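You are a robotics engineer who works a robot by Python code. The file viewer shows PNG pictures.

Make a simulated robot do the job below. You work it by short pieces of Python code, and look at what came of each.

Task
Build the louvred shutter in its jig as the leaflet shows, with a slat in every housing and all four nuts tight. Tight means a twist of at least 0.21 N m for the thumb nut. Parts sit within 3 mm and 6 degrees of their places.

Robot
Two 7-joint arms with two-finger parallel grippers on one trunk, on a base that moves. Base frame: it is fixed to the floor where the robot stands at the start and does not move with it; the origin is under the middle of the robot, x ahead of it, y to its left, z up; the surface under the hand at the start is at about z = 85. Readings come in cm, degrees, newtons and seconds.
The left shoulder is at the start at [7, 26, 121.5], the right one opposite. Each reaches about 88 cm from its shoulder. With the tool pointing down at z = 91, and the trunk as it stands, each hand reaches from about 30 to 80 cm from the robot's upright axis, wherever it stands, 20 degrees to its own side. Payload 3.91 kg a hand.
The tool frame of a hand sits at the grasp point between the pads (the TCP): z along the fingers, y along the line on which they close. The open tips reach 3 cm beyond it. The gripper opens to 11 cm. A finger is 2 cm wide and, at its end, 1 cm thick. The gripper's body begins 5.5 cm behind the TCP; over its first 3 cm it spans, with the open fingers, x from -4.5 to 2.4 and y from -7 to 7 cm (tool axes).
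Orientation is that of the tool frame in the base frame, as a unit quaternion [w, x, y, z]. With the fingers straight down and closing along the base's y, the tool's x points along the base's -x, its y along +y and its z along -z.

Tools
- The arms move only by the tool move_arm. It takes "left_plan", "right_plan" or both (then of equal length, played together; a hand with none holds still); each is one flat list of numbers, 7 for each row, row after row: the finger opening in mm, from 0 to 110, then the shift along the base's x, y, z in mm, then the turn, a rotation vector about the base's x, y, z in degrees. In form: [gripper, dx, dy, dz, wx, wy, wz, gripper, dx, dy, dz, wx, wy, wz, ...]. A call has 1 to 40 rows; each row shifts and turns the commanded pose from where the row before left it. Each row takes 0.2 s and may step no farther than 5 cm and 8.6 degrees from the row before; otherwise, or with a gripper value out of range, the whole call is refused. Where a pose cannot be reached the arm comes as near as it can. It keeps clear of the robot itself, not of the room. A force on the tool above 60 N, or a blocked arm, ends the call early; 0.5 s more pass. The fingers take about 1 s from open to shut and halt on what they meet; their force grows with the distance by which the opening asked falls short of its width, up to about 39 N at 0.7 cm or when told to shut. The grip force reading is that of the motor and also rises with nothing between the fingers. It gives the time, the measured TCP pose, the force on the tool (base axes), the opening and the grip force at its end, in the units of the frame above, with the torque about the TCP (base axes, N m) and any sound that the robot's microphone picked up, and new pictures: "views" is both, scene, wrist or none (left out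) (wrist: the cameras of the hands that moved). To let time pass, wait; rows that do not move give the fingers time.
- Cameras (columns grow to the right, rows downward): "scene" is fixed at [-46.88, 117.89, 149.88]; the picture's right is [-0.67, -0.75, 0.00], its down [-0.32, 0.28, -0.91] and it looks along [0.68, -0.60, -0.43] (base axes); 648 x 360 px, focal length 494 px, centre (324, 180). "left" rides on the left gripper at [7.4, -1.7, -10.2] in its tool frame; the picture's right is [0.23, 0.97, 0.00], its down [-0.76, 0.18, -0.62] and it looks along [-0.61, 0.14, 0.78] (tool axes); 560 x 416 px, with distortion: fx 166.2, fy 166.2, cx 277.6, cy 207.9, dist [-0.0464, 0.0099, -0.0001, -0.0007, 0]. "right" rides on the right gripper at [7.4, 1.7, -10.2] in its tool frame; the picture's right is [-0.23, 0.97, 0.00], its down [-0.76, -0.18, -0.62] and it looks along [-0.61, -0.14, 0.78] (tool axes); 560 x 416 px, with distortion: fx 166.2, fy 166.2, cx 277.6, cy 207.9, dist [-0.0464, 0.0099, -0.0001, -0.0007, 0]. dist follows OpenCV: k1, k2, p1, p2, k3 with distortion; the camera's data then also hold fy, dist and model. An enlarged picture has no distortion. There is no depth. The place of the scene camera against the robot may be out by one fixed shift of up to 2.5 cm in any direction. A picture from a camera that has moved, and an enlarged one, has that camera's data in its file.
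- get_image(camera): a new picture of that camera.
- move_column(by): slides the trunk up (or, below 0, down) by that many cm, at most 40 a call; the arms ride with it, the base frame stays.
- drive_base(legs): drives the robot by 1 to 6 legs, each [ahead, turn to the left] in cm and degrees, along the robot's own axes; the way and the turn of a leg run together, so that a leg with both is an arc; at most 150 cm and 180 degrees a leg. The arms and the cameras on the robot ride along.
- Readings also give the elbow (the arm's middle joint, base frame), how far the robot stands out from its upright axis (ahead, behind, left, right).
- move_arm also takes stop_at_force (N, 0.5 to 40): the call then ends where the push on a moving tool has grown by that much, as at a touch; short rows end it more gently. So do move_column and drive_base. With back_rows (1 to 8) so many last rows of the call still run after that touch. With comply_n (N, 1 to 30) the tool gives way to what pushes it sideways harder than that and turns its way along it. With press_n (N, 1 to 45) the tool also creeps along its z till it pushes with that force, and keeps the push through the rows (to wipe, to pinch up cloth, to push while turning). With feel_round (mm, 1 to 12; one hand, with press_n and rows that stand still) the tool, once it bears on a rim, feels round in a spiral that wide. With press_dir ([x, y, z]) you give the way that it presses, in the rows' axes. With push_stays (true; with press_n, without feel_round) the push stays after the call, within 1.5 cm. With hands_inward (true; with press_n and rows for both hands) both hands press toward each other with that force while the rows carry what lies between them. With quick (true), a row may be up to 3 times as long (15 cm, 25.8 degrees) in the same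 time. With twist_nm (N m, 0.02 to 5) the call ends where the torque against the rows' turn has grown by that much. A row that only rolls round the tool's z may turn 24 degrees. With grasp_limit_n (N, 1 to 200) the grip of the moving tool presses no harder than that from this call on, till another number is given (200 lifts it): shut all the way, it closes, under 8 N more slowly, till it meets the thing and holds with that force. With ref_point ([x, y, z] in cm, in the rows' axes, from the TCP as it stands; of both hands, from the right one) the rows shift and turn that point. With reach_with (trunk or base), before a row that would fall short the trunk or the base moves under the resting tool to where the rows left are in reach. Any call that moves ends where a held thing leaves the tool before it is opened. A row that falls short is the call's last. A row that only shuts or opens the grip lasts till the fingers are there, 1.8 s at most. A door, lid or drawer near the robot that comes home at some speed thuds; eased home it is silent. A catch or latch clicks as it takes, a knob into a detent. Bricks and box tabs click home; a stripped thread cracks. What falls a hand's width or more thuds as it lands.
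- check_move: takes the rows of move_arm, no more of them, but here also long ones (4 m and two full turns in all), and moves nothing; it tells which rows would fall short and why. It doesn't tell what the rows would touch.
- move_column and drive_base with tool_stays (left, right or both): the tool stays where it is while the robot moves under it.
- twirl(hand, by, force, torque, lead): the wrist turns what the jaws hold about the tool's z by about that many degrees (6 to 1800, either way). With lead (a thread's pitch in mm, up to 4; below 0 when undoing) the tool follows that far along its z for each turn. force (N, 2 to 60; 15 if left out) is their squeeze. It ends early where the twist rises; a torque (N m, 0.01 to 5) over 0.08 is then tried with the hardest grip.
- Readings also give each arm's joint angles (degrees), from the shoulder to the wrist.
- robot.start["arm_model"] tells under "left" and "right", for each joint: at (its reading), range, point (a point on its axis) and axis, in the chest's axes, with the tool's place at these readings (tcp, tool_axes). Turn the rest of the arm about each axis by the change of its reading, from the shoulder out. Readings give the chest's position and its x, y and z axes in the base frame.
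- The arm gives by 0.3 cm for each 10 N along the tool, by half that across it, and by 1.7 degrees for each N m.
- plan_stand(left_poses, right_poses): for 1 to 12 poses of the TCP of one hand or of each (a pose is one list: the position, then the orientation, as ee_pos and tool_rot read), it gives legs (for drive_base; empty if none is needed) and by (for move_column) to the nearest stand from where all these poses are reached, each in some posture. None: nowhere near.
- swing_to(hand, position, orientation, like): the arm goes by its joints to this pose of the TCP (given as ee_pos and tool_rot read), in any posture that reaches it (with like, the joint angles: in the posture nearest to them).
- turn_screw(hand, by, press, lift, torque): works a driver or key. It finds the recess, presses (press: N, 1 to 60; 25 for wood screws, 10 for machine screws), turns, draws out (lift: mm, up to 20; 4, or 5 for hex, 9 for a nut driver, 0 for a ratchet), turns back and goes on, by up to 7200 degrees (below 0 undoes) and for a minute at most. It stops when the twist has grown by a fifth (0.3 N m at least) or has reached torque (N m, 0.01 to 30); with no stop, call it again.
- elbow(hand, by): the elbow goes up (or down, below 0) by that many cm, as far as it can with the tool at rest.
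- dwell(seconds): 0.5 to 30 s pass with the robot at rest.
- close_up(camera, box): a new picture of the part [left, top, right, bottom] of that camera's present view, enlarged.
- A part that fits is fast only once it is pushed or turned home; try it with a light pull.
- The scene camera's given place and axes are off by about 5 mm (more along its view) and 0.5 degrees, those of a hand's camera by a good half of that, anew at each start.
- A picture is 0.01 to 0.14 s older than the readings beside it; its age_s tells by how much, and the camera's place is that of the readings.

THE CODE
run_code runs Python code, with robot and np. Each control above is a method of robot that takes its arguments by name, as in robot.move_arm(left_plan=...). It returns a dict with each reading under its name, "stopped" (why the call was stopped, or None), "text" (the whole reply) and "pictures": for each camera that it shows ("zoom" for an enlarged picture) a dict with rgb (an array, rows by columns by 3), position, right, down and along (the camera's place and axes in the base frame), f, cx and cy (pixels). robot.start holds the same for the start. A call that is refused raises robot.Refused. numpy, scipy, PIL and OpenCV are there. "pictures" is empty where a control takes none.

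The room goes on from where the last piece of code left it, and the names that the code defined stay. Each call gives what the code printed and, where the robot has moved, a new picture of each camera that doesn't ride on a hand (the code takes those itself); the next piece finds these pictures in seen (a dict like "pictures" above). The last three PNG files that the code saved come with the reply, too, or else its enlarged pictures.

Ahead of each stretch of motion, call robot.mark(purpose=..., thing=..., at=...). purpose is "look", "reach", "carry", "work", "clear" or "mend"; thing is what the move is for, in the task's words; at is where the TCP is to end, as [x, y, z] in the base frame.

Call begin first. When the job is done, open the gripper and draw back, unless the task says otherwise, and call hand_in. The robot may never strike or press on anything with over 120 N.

Request:
begin()

```text
The code runs in /workdir/runs/start0.
clock: 0.0
left_ee_pos: [45.37, 34.62, 108.55]
left_tool_rot: [0.0, 0.0, 1.0, 0.001]
left_contact_force: [0.0, 0.3, -0.4]
left_wrist_torque: [0.02, -0.02, 0.0]
left_gripper_width: 10.99
left_finger_force: 0.1
left_joint angles: [125.0, 49.3, -112.9, 118.0, -83.6, 21.7, 155.4]
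left_elbow: [29.88, 52.84, 136.03]
right_ee_pos: [31.25, -4.03, 115.66]
right_tool_rot: [0.0, 0.001, 1.0, -0.001]
right_contact_force: [1.2, 0.4, 0.3]
right_wrist_torque: [0.03, 0.02, 0.0]
right_gripper_width: 11.0
right_finger_force: 0.1
right_joint angles: [120.2, 6.4, -74.2, 129.1, -83.6, 34.8, -141.0]
right_elbow: [39.24, -27.03, 141.47]
trunk travel left (down, up): [-72.5, 21.5]
robot x, y, heading: [0.02, -0.26, 0.1]
stands out: [50.5, 28.4, 60.4, 35.1]
chest position: [0.02, 0.09, 121.45]
chest axes: [[1.0, 0.0, -0.0002], [0.0, 1.0, -0.0002], [0.0002, 0.0002, 1.0]]
at 0 s; pictures: scene
```

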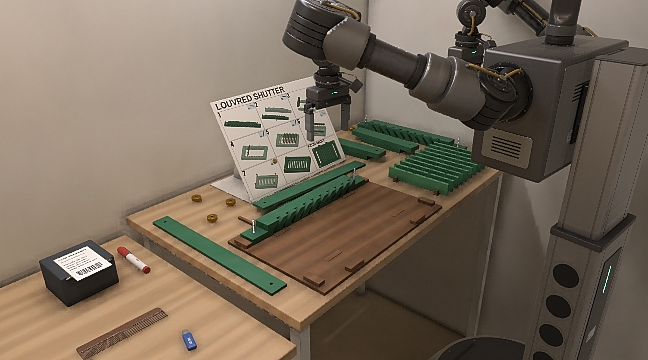

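```python
from PIL import Image
import os
print(robot.start.keys())
def sv(p,name):
    Image.fromarray(np.asarray(p['rgb']).astype(np.uint8)).save(name)
r=robot.close_up(camera='scene',box=[200,70,360,205])
print(r['text']); z1=r['pictures']['zoom']; sv(z1,'z1.png')
for c in ['left','right']:
    r=robot.get_image(camera=c); print(r['text']); p=r['pictures'][c]; print({k:v for k,v in p.items() if k!='rgb'}); sv(p,c+'.png')
```

```text
dict_keys(['stopped', 'text', 'clock', 'left_ee_pos', 'left_tool_rot', 'left_contact_force', 'left_wrist_torque', 'left_gripper_width', 'left_finger_force', 'left_joint angles', 'left_elbow', 'right_ee_pos', 'right_tool_rot', 'right_contact_force', 'right_wrist_torque', 'right_gripper_width', 'right_finger_force', 'right_joint angles', 'right_elbow', 'trunk travel left (down, up)', 'robot x, y, heading', 'stands out', 'chest position', 'chest axes', 'pictures', 'arm_model'])
2.67 times; it has an f, cx and cy of its own
taken
{'position': array([ 38.13,  32.89, 118.63]), 'right': array([-0.2279,  0.9737, -0.0017]), 'down': array([0.7609, 0.1792, 0.6237]), 'along': array([ 0.6075,  0.1408, -0.7818]), 'f': 166.2, 'cx': 277.6, 'cy': 207.9, 'fy': 166.2, 'dist': array([-0.0464,  0.0099, -0.0001, -0.0007,  0.    ]), 'model': 'radial', 'age_s': 0.084}
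taken
{'position': array([ 24.04,  -2.29, 126.  ]), 'right': array([ 2.269e-01,  9.740e-01, -7.000e-04]), 'down': array([ 0.7614, -0.1769,  0.6237]), 'along': array([ 0.6073, -0.142 , -0.7816]), 'f': 166.2, 'cx': 277.6, 'cy': 207.9, 'fy': 166.2, 'dist': array([-0.0464,  0.0099, -0.0001, -0.0007,  0.    ]), 'model': 'radial', 'age_s': 0.105}
at 0 s; pictures: z1.png, left.png, right.png
```

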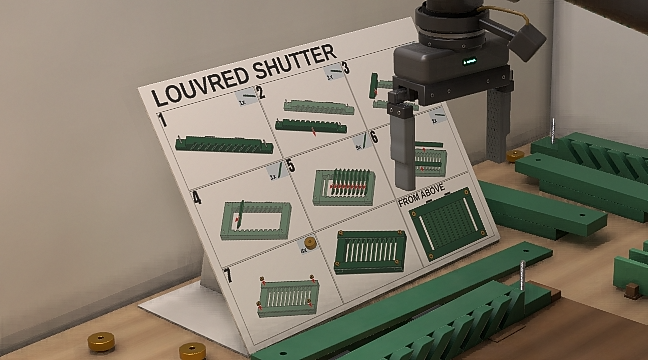

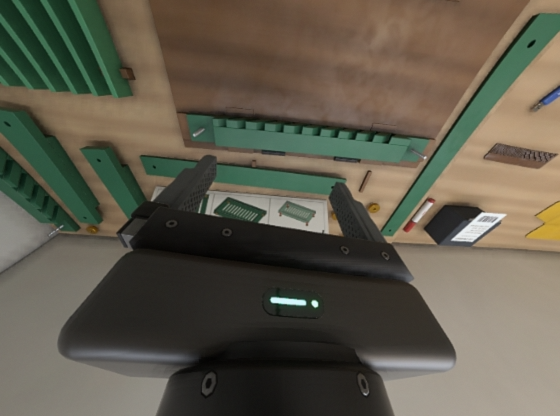

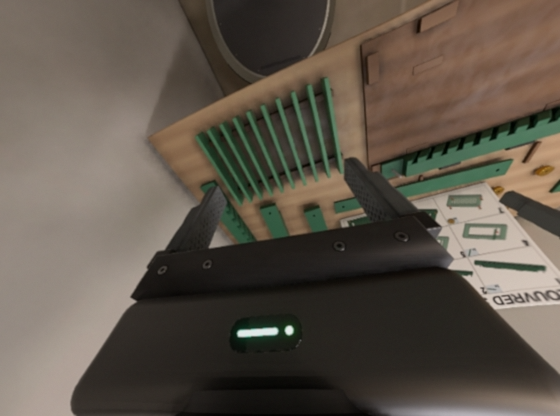

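```python
def zoom(cam,box,name,scale=2):
    r=robot.close_up(camera=cam,box=box); p=r['pictures']['zoom']
    im=Image.fromarray(np.asarray(p['rgb']).astype(np.uint8))
    if scale!=1: im=im.resize((im.width*scale,im.height*scale),Image.LANCZOS)
    im.save(name); print(name,r['text'],p['rgb'].shape)
    return p
za=zoom('scene',[212,84,308,138],'za.png')
zb=zoom('scene',[228,128,324,182],'zb.png')
zc=zoom('scene',[252,140,348,194],'zc.png')
```

```text
za.png 6.67 times; it has an f, cx and cy of its own (360, 648, 3)
zb.png 6.67 times; it has an f, cx and cy of its own (360, 648, 3)
zc.png 6.67 times; it has an f, cx and cy of its own (360, 648, 3)
at 0 s; pictures: za.png, zb.png, zc.png
```

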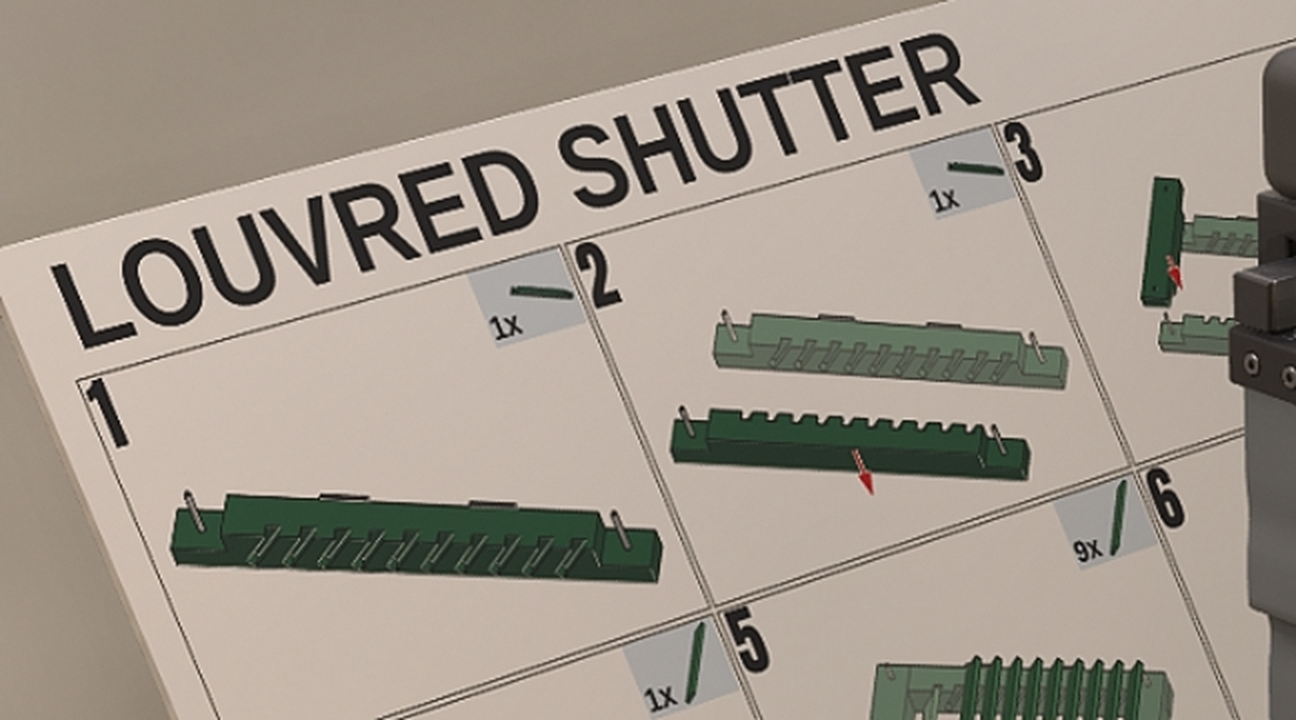

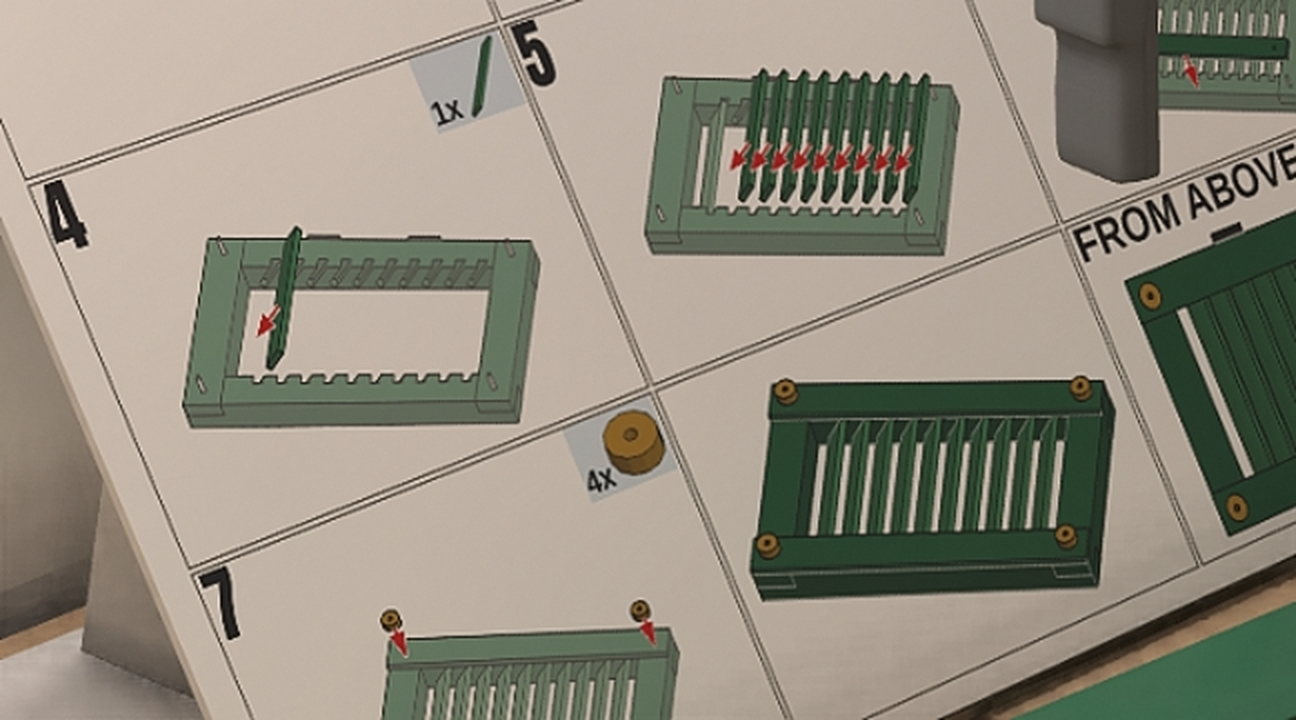

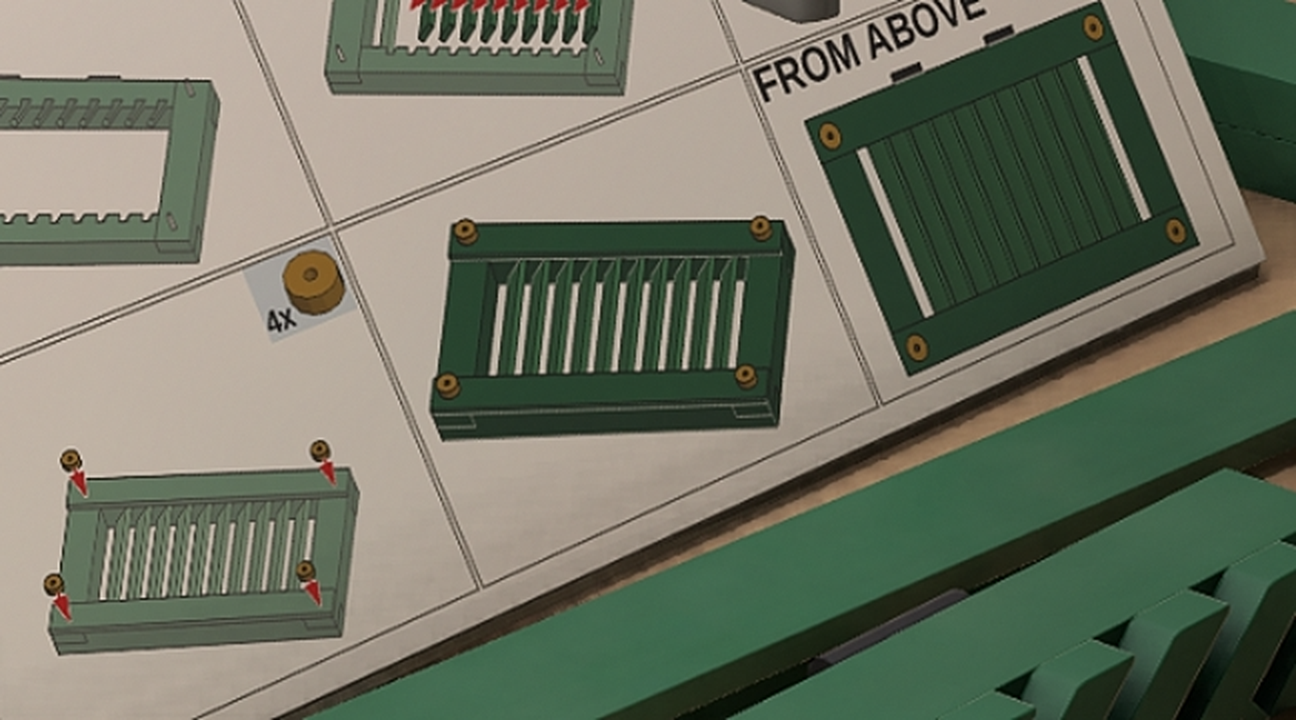

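```python
za=zoom('scene',[215,160,455,300],'za.png')
zb=zoom('scene',[330,110,500,205],'zb.png')
zc=zoom('scene',[140,180,320,300],'zc.png')
```

```text
za.png 2.57 times; it has an f, cx and cy of its own (360, 648, 3)
zb.png 3.79 times; it has an f, cx and cy of its own (360, 648, 3)
zc.png 3.00 times; it has an f, cx and cy of its own (360, 648, 3)
at 0 s; pictures: za.png, zb.png, zc.png
```

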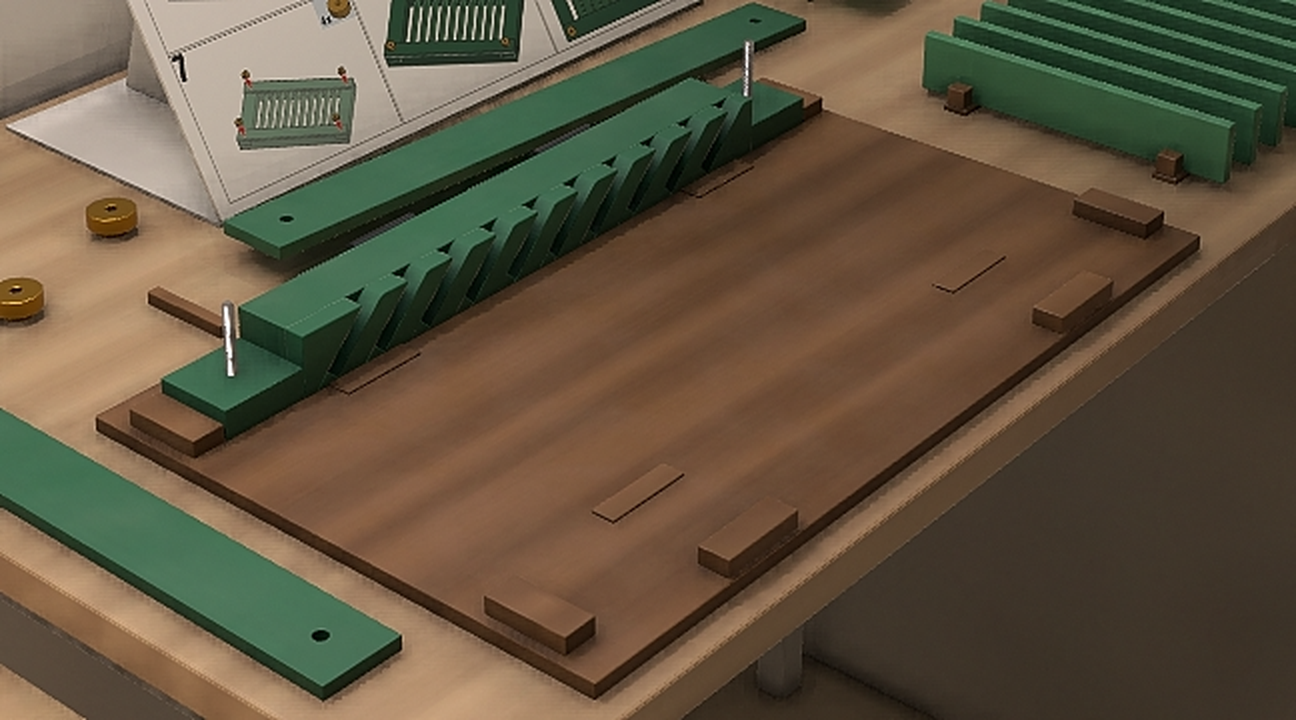

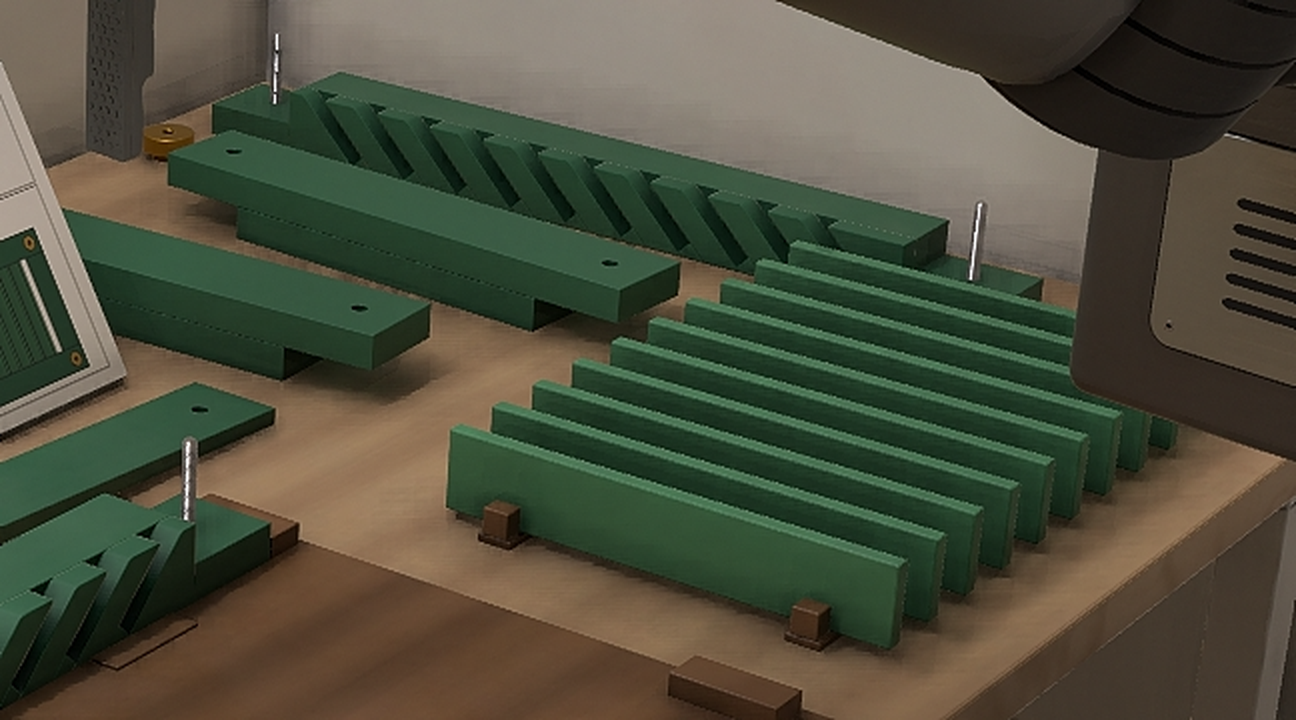

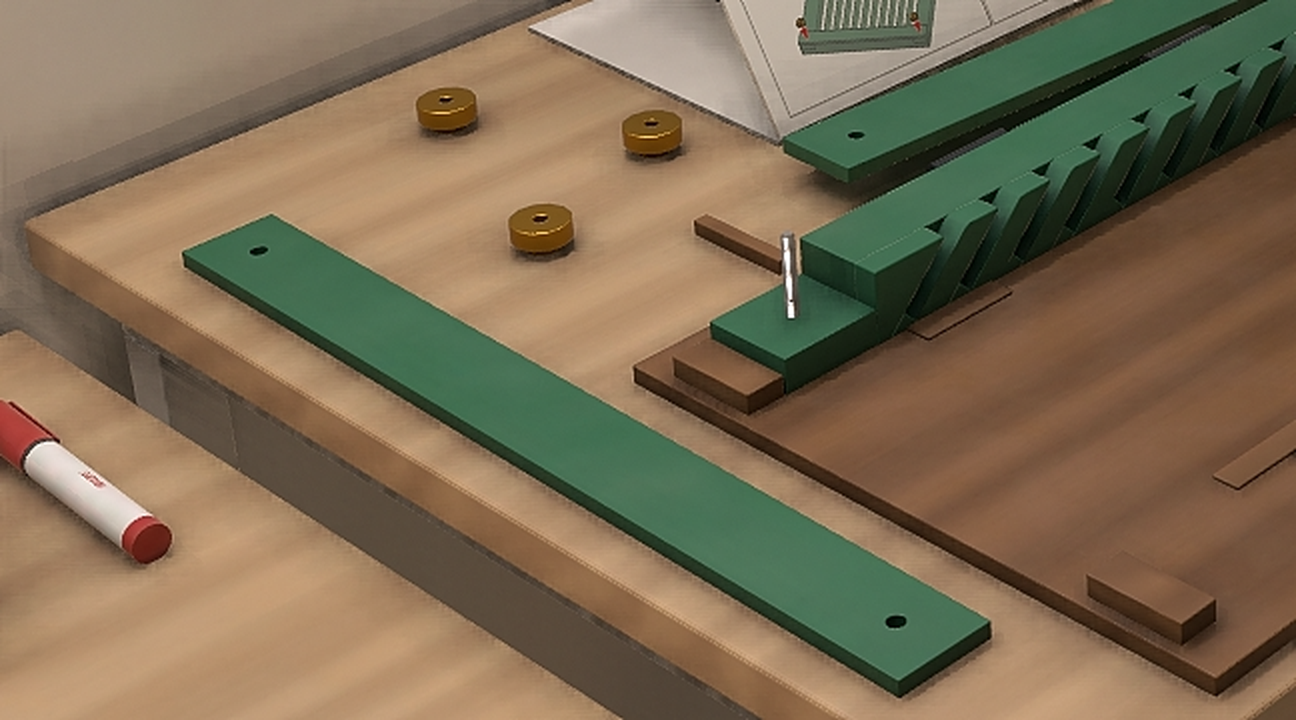

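```python
za=zoom('left',[160,70,450,230],'za.png')
zb=zoom('left',[0,60,200,260],'zb.png')
zc=zoom('right',[170,50,400,260],'zc.png')
```

```text
za.png 1.84 times; it has an f, cx and cy of its own (414, 560, 3)
zb.png 1.96 times; it has an f, cx and cy of its own (414, 560, 3)
zc.png 1.88 times; it has an f, cx and cy of its own (414, 560, 3)
at 0 s; pictures: za.png, zb.png, zc.png
```

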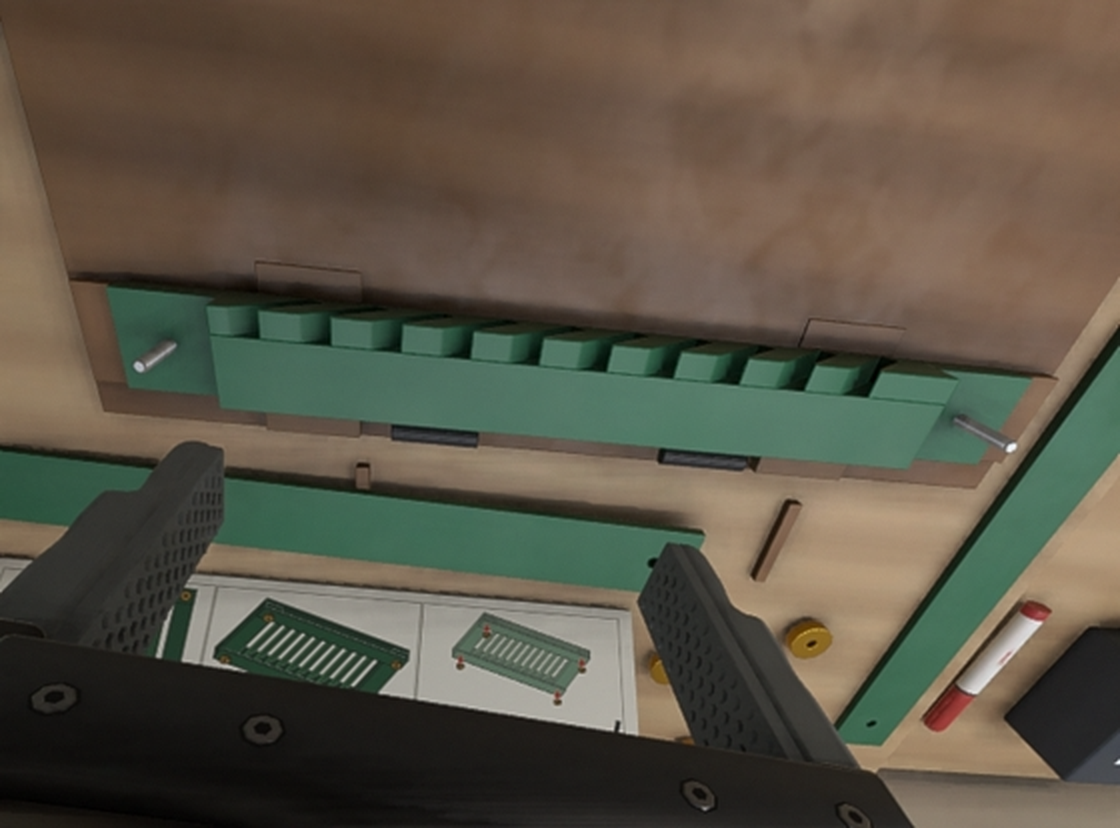

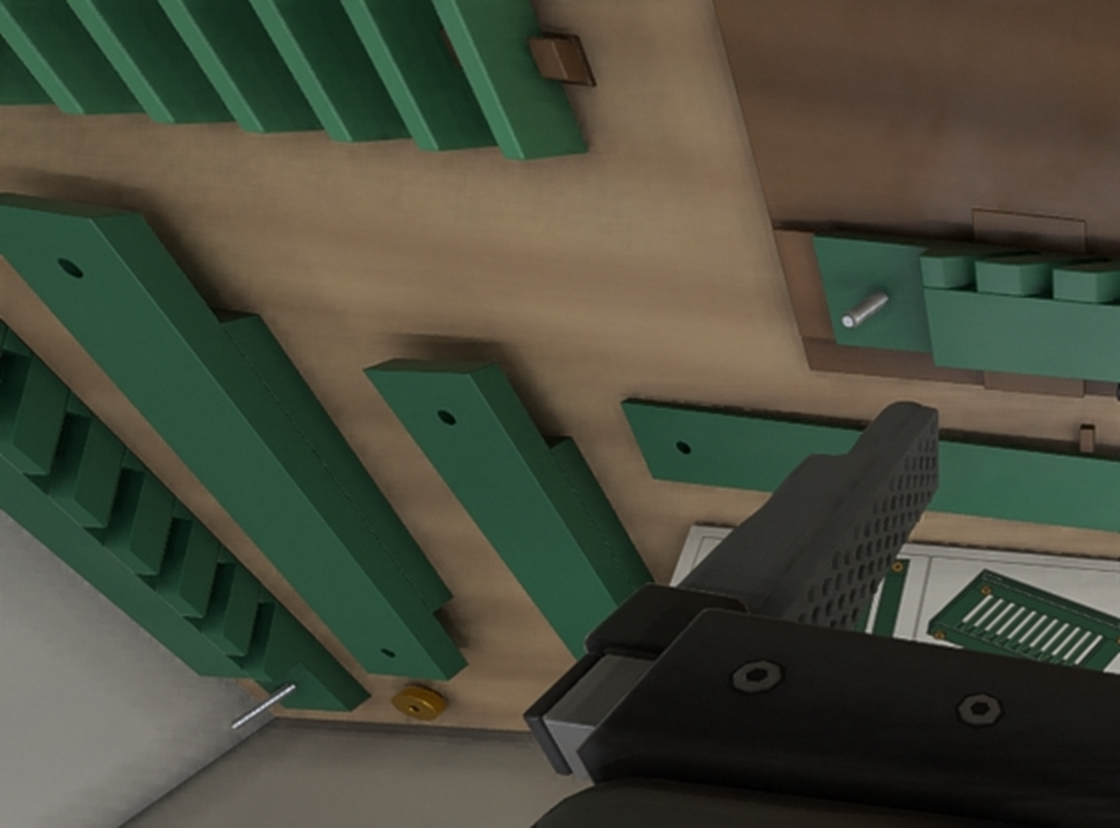

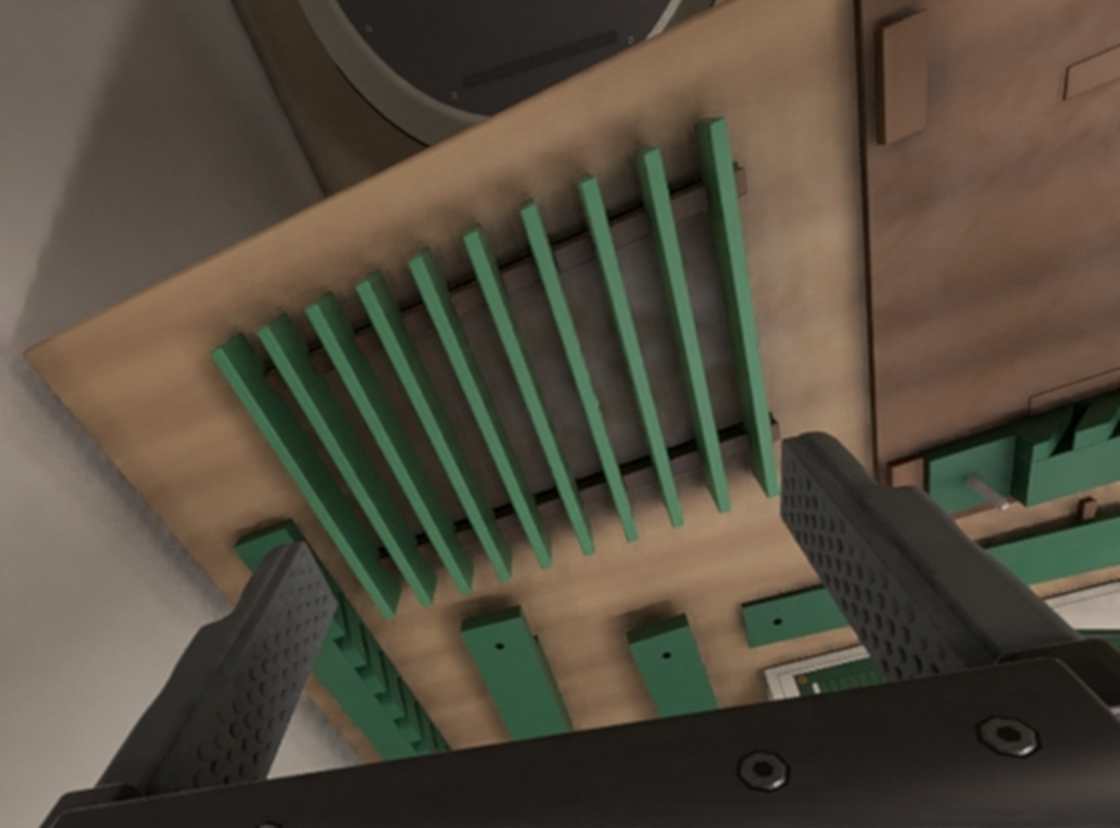

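```python
import cv2, time
from scipy.spatial.transform import Rotation as Rot
print({k:v for k,v in za.items() if k!='rgb'})
print({k:v for k,v in robot.start['pictures']['scene'].items() if k!='rgb'})
print(robot.start['arm_model'])
def proj(p,X):
    X=np.asarray(X,float); d=X-p['position']
    z=d@p['along']; x=(d@p['right'])/z; y=(d@p['down'])/z
    if p.get('dist') is not None and np.any(np.asarray(p['dist'])!=0):
        k1,k2,p1,p2,k3=p['dist']; r2=x*x+y*y; s=1+k1*r2+k2*r2*r2+k3*r2**3
        x,y=x*s+2*p1*x*y+p2*(r2+2*x*x), y*s+p1*(r2+2*y*y)+2*p2*x*y
    return np.stack([p['f']*x+p['cx'],p.get('fy',p['f'])*y+p['cy']],-1), z
def ray(p,u,v):
    if p.get('dist') is not None and np.any(np.asarray(p['dist'])!=0):
        K=np.array([[p['f'],0,p['cx']],[0,p.get('fy',p['f']),p['cy']],[0,0,1]])
        x,y=cv2.undistortPointsIter(np.array([[[u,v]]],float),K,np.asarray(p['dist'],float),None,None,(3,100,1e-9))[0,0]
    else:
        x=(u-p['cx'])/p['f']; y=(v-p['cy'])/p.get('fy',p['f'])
    d=p['along']+x*p['right']+y*p['down']; return d/np.linalg.norm(d)
def onz(p,u,v,z):
    d=ray(p,u,v); return p['position']+d*(z-p['position'][2])/d[2]
def tri(obs):
    A=np.zeros((3,3));b=np.zeros(3)
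    for p,u,v in obs:
        d=ray(p,u,v);M=np.eye(3)-np.outer(d,d);A+=M;b+=M@p['position']
    X=np.linalg.solve(A,b)
    res=[np.linalg.norm(np.cross(X-p['position'],ray(p,u,v))) for p,u,v in obs]
    return X,res
t=time.time()
r=robot.close_up(camera='left',box=[180,100,273,169]); print(r['text'],time.time()-t)
print({k:v for k,v in r['pictures']['zoom'].items() if k!='rgb'})
```

```text
{'position': array([ 38.13,  32.89, 118.63]), 'right': array([-0.2279,  0.9737, -0.0017]), 'down': array([0.7609, 0.1792, 0.6237]), 'along': array([ 0.6075,  0.1408, -0.7818]), 'f': 305.0, 'cx': 224.9, 'cy': 319.2, 'age_s': 0.084}
{'position': array([-46.88, 117.89, 149.88]), 'right': array([-0.6652, -0.7467,  0.    ]), 'down': array([-0.3176,  0.2829, -0.905 ]), 'along': array([ 0.6758, -0.602 , -0.4253]), 'f': 494.5, 'cx': 324.0, 'cy': 180.0, 'age_s': 0.077}
{'left': {'at': [125.03, 49.28, -112.86, 117.99, -83.65, 21.69, 155.39], 'range': [[-66.0, 170.0], [-23.0, 147.0], [-147.0, 147.0], [2.0, 144.0], [-84.0, 84.0], [-115.0, 115.0], [-172.0, 172.0]], 'point': [[6.98, 18.76, 0.01], [6.98, 26.0, 0.01], [13.04, 34.6, 4.27], [29.66, 52.81, 14.45], [42.75, 33.43, 13.21], [45.35, 34.63, 6.01], [45.36, 34.63, 0.51]], 'axis': [[0.0, -1.0, -0.0002], [-0.5742, -0.0001, 0.8187], [-0.5342, -0.7578, -0.3747], [0.288, 0.2536, -0.9234], [-0.8447, -0.3871, -0.3697], [-0.4166, 0.9091, 0.0], [-0.0002, -0.0001, 1.0]], 'slides': [False, False, False, False, False, False, False], 'tcp': [45.36, 34.63, -12.99], 'tool_axes': [[-1.0, -0.0002, -0.0002], [-0.0002, 1.0, 0.0001], [0.0002, 0.0001, -1.0]]}, 'right': {'at': [120.18, 6.36, -74.16, 129.13, -83.65, 34.77, -140.96], 'range': [[-66.0, 170.0], [-23.0, 147.0], [-147.0, 147.0], [2.0, 144.0], [-84.0, 84.0], [-115.0, 115.0], [-172.0, 172.0]], 'point': [[6.98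, -18.8, 0.01], [6.98, -26.03, 0.0], [16.73, -27.29, 5.68], [39.35, -27.26, 19.82], [27.93, -6.82, 19.48], [31.37, -4.04, 13.11], [31.37, -4.03, 7.61]], 'axis': [[0.0, -1.0, -0.0002], [0.5029, 0.0001, -0.8643], [0.859, -0.1108, 0.4998], [-0.5099, -0.2713, 0.8163], [0.6379, 0.5174, 0.5705], [-0.63, 0.7766, 0.0001], [0.0001, 0.0002, -1.0]], 'slides': [False, False, False, False, False, False, False], 'tcp': [31.37, -4.03, -5.89], 'tool_axes': [[-1.0, -0.0001, -0.0001], [-0.0001, 1.0, 0.0002], [0.0001, 0.0002, -1.0]]}}
5.73 times; it has an f, cx and cy of its own 0.823960542678833
{'position': array([ 38.13,  32.89, 118.63]), 'right': array([-0.2279,  0.9737, -0.0017]), 'down': array([0.7609, 0.1792, 0.6237]), 'along': array([ 0.6075,  0.1408, -0.7818]), 'f': 951.5, 'cx': 580.8, 'cy': 637.0, 'age_s': 0.084}
at 0 s; pictures: 014_zoom.png
```

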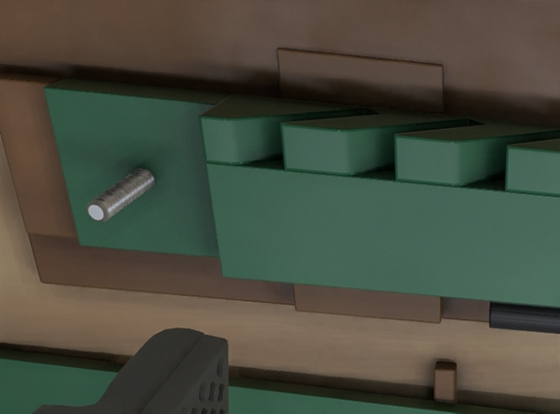

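```python
def mosaic(cam,box,nx,ny,S=5.0):
    base=robot.get_image(camera=cam)['pictures'][cam]
    l,t,r_,b=box; tiles=[]
    W,H=base['rgb'].shape[1],base['rgb'].shape[0]
    for j in range(ny):
        for i in range(nx):
            bx=[max(0,l+(r_-l)*i/nx-3),max(0,t+(b-t)*j/ny-3),min(W,l+(r_-l)*(i+1)/nx+3),min(H,t+(b-t)*(j+1)/ny+3)]
            tiles.append(robot.close_up(camera=cam,box=[int(round(x)) for x in bx])['pictures']['zoom'])
    f=base['f']*S
    ext=np.array([[(-p['cx'])/p['f'],(-p['cy'])/p['f'],(p['rgb'].shape[1]-1-p['cx'])/p['f'],(p['rgb'].shape[0]-1-p['cy'])/p['f']] for p in tiles])
    x0,y0=ext[:,0].min(),ext[:,1].min(); x1,y1=ext[:,2].max(),ext[:,3].max()
    w,h=int((x1-x0)*f),int((y1-y0)*f); cx,cy=-x0*f,-y0*f
    out=np.zeros((h,w,3),np.uint8); best=np.zeros((h,w),np.float32)
    for p in tiles:
        s=f/p['f']; M=np.array([[s,0,cx-s*p['cx']],[0,s,cy-s*p['cy']]])
        hh,ww=p['rgb'].shape[:2]
        yy,xx=np.mgrid[:hh,:ww]; wt=np.minimum(np.minimum(xx,ww-1-xx),np.minimum(yy,hh-1-yy)).astype(np.float32)
        im=cv2.warpAffine(np.asarray(p['rgb']).astype(np.uint8),M,(w,h),flags=cv2.INTER_CUBIC); w2=cv2.warpAffine(wt,M,(w,h))
        m=w2>best; out[m]=im[m]; best[m]=w2[m]
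    return dict(rgb=out,position=tiles[0]['position'],right=tiles[0]['right'],down=tiles[0]['down'],along=tiles[0]['along'],f=f,cx=cx,cy=cy)
def ortho(p,xr,yr,z,ppc,name=None,grid=5,gain=1.0):
    # picture: up=+x, left=+y
    H=int((xr[1]-xr[0])*ppc);W=int((yr[1]-yr[0])*ppc)
    vv,uu=np.mgrid[:H,:W]
    X=np.stack([xr[1]-vv/ppc,yr[1]-uu/ppc,np.full(uu.shape,z,float)],-1)
    uv,zz=proj(p,X); uv[zz<=0]=-1
    im=cv2.remap(np.asarray(p['rgb']).astype(np.uint8),uv[...,0].astype(np.float32),uv[...,1].astype(np.float32),cv2.INTER_CUBIC)
    im=np.clip(im*gain,0,255).astype(np.uint8)
    if grid:
        ov=im.copy()
        for x in np.arange(np.ceil(xr[0]/grid)*grid,xr[1],grid):
            v=int(round((xr[1]-x)*ppc)); cv2.line(ov,(0,v),(W,v),(255,255,0),1); cv2.putText(im,'%g'%x,(2,v-2),0,0.45,(255,255,255),1);cv2.putText(ov,'%g'%x,(2,v-2),0,0.45,(255,255,255),1)
        for y in np.arange(np.ceil(yr[0]/grid)*grid,yr[1],grid):
            u=int(round((yr[1]-y)*ppc)); cv2.line(ov,(u,0),(u,H),(255,255,0),1); cv2.putText(im,'%g'%y,(u+2,12),0,0.45,(255,255,255),1);cv2.putText(ov,'%g'%y,(u+2,12),0,0.45,(255,255,255),1)
        im=cv2.addWeighted(im,0.72,ov,0.28,0)
    if name: Image.fromarray(im).save(name)
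    return im
t=time.time()
S0=mosaic('scene',[120,70,510,310],4,5,S=5)
L0=mosaic('left',[0,0,560,280],6,4,S=5)
R0=mosaic('right',[130,0,560,280],5,4,S=5)
print(time.time()-t,S0['rgb'].shape,L0['rgb'].shape,R0['rgb'].shape)
ortho(S0,[10,85],[-45,80],85,11,'a.png');ortho(L0,[10,85],[-45,80],85,11,'b.png');ortho(R0,[10,85],[-45,80],85,11,'c.png');
```

```text
39.84841537475586 (1247, 1979, 3) (1496, 2975, 3) (1497, 2324, 3)
at 0 s; pictures: a.png, b.png, c.png
```

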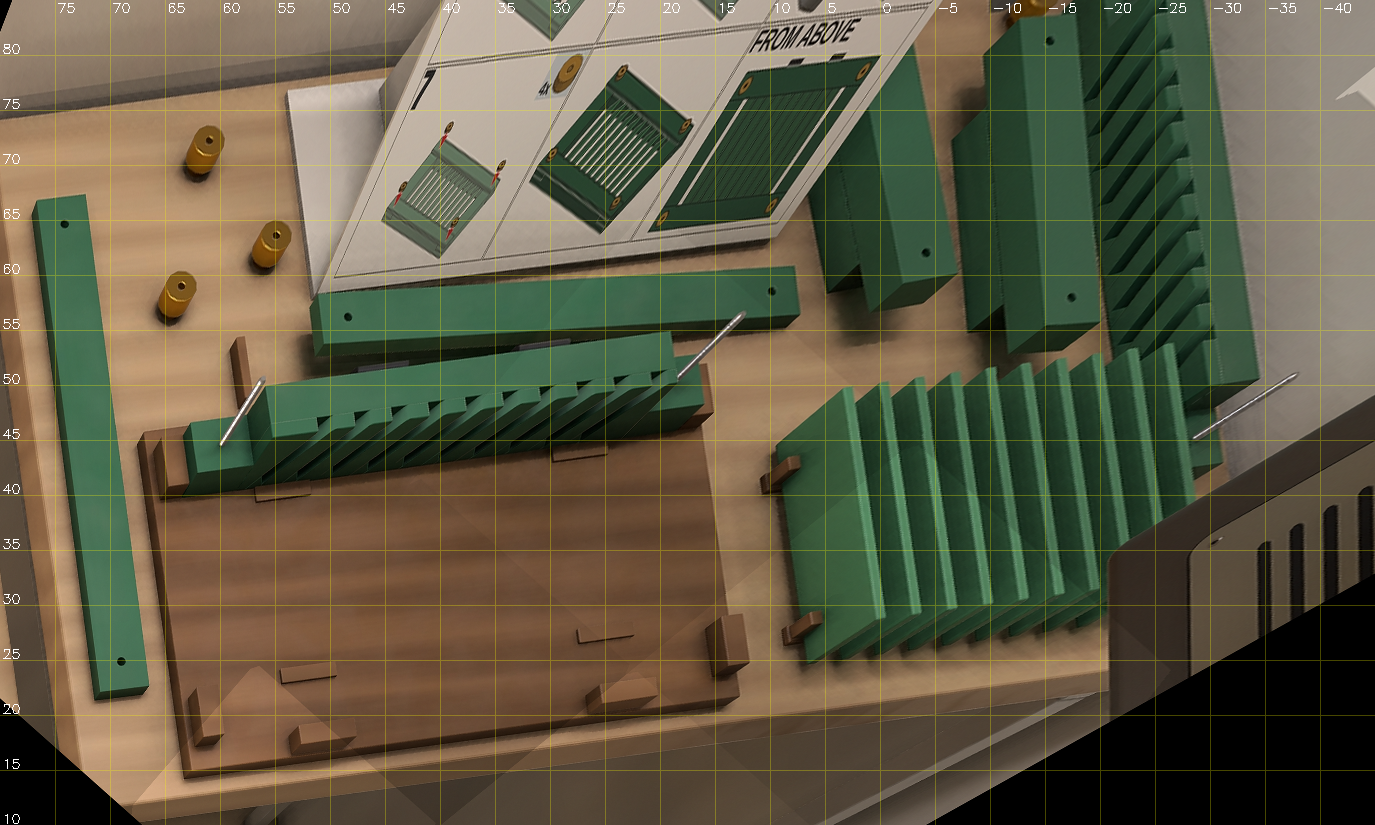

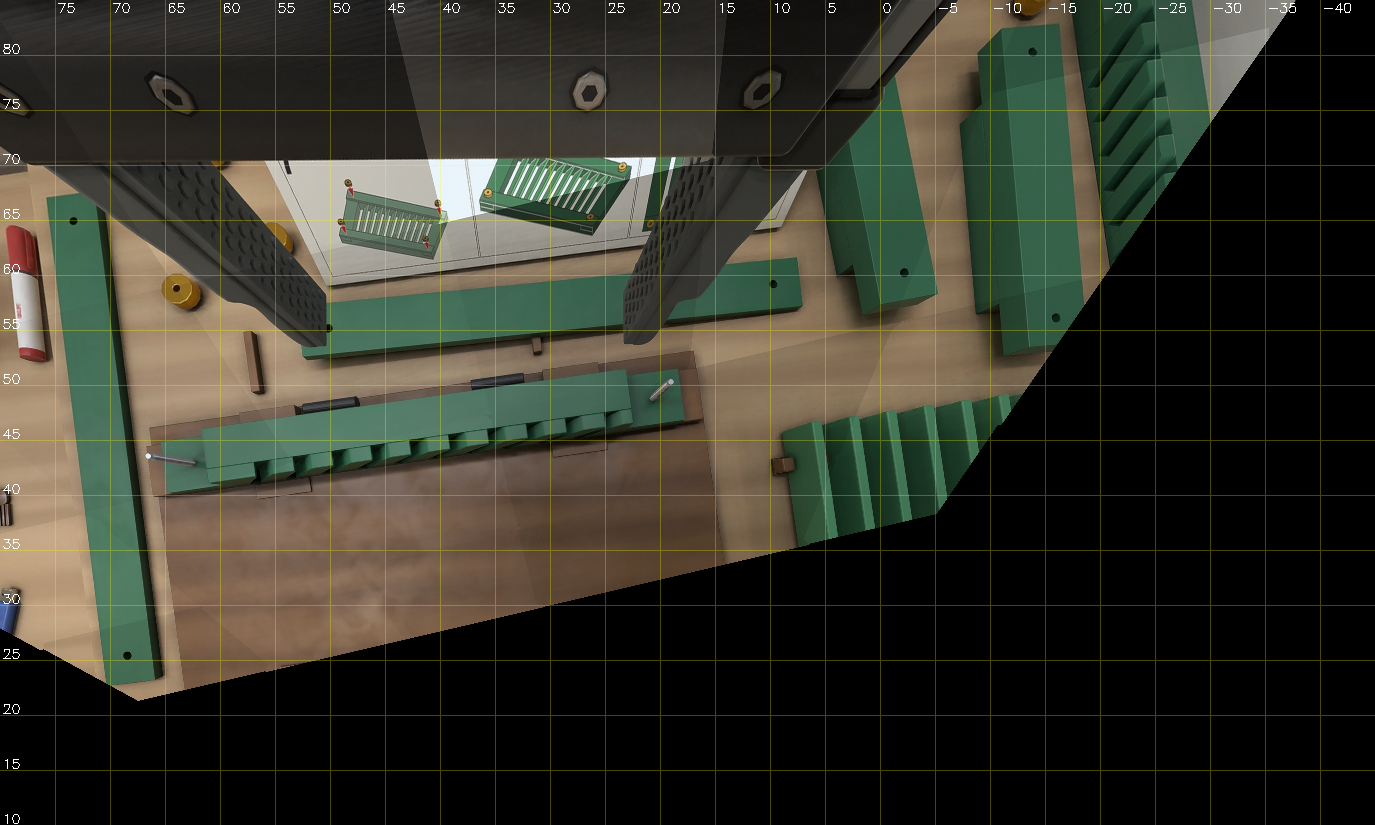

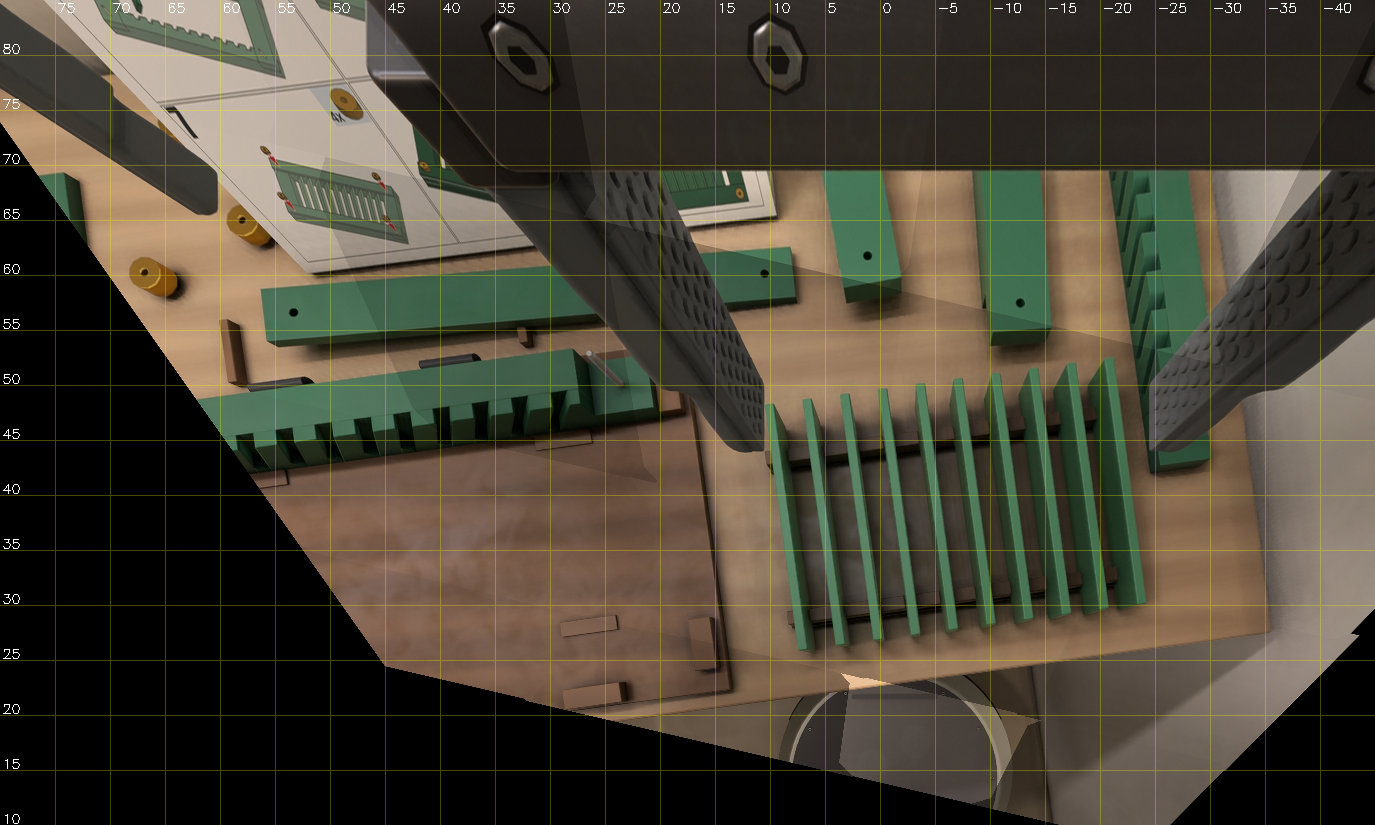

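```python
def crop(p,u0,v0,w,h,s,name=None,gain=1.0,step=None,lines=None,pts=None):
    u0=int(round(u0));v0=int(round(v0))
    M=np.array([[s,0,-s*u0],[0,s,-s*v0]],float)
    im=cv2.warpAffine(np.asarray(p['rgb']).astype(np.uint8),M,(int(w*s),int(h*s)),flags=cv2.INTER_CUBIC)
    im=np.clip(im.astype(float)*gain,0,255).astype(np.uint8)
    if lines is not None:
        for A,B in lines:
            uv,z=proj(p,np.array([A,B]))
            if (z>0.5).all():
                q=((uv-[u0,v0])*s*16).round().astype(int)
                if np.abs(q).max()<1e6: cv2.line(im,tuple(q[0].tolist()),tuple(q[1].tolist()),(255,60,60),1,cv2.LINE_AA,4)
    if pts is not None:
        for A in pts:
            uv,z=proj(p,np.array(A)); q=((uv-[u0,v0])*s*16).round().astype(int); cv2.circle(im,tuple(q.tolist()),40,(255,0,255),1,cv2.LINE_AA,4)
    if name: Image.fromarray(im).save(name)
    return im
def cropat(p,X,w,h,s,name=None,**k):
    uv,_=proj(p,np.array(X,float)); u0=int(uv[0]-w/2);v0=int(uv[1]-h/2)
    print(name,'origin',u0,v0,'scale',s)
    return crop(p,u0,v0,w,h,s,name,**k)
cropat(S0,[42,52,88],400,260,3,'a.png',gain=1.5)
cropat(S0,[46,28,88],400,260,3,'b.png',gain=1.5)
cropat(S0,[62,-18,88],600,300,2,'c.png',gain=1.5);
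```

```text
a.png origin 640 623 scale 3
b.png origin 927 462 scale 3
c.png origin 1130 192 scale 2
at 0 s; pictures: a.png, b.png, c.png
```

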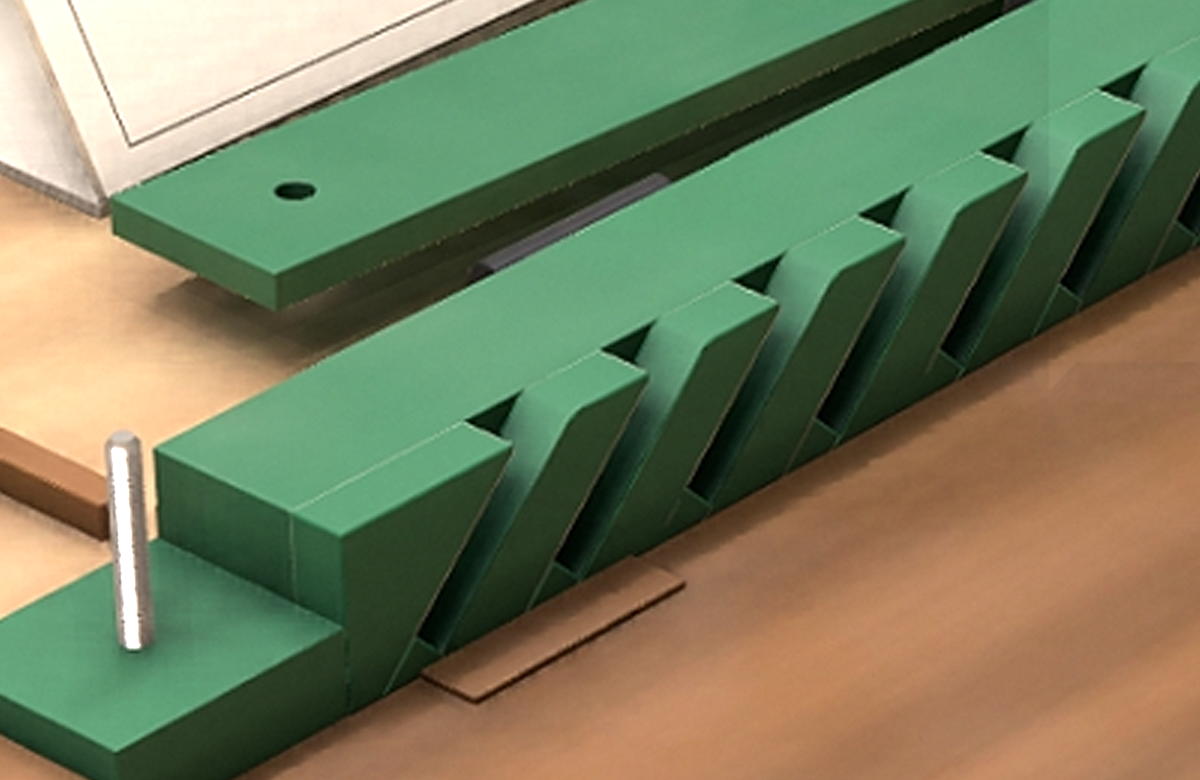

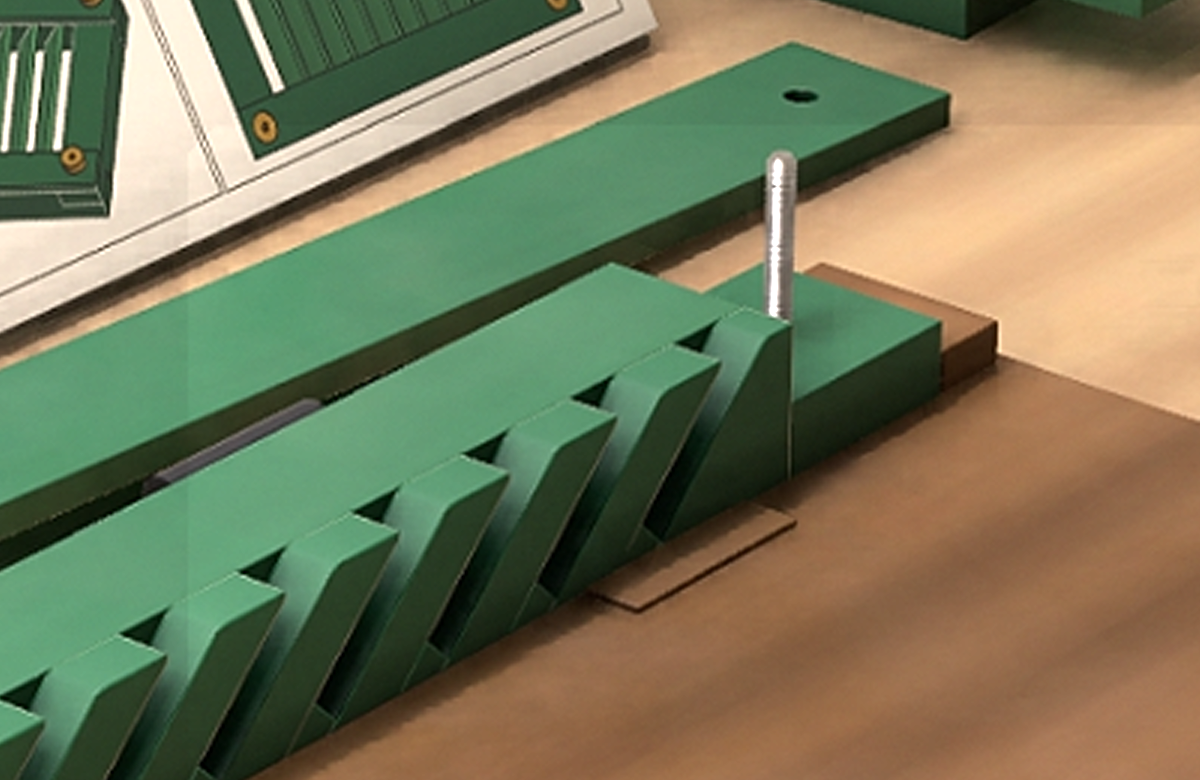

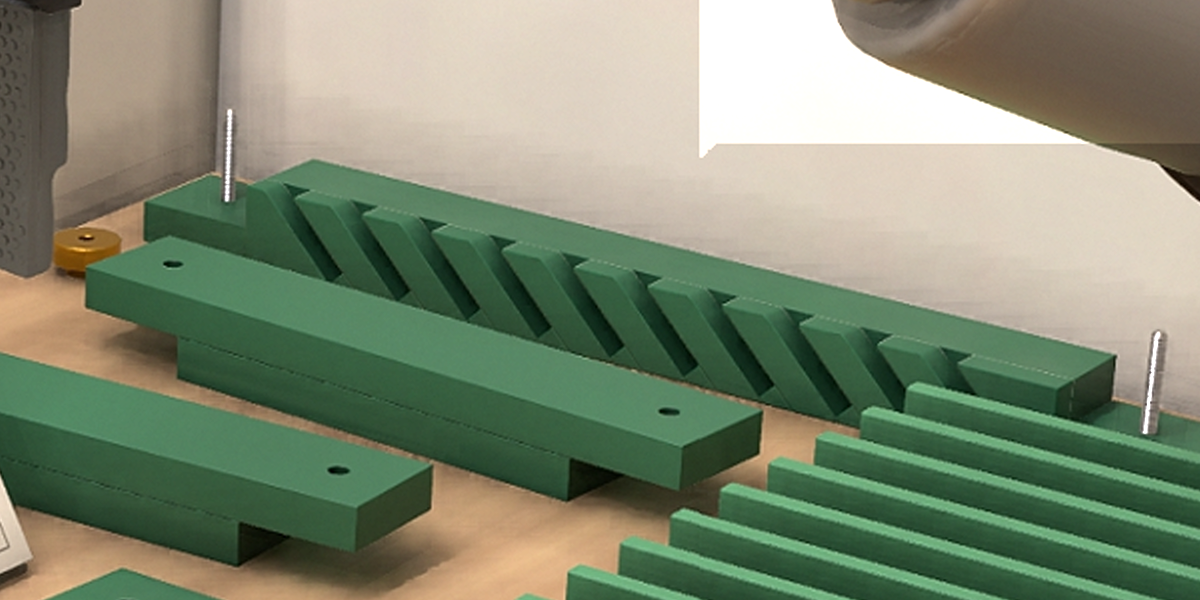

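```python
cropat(L0,[43,56,87],400,260,3,'a.png',gain=1.3)
cropat(L0,[47,25,87],400,260,3,'b.png',gain=1.3)
cropat(R0,[46,28,87],400,260,3,'c.png',gain=1.3);
```

```text
a.png origin 1849 650 scale 3
b.png origin 996 557 scale 3
c.png origin 1347 697 scale 3
at 0 s; pictures: a.png, b.png, c.png
```

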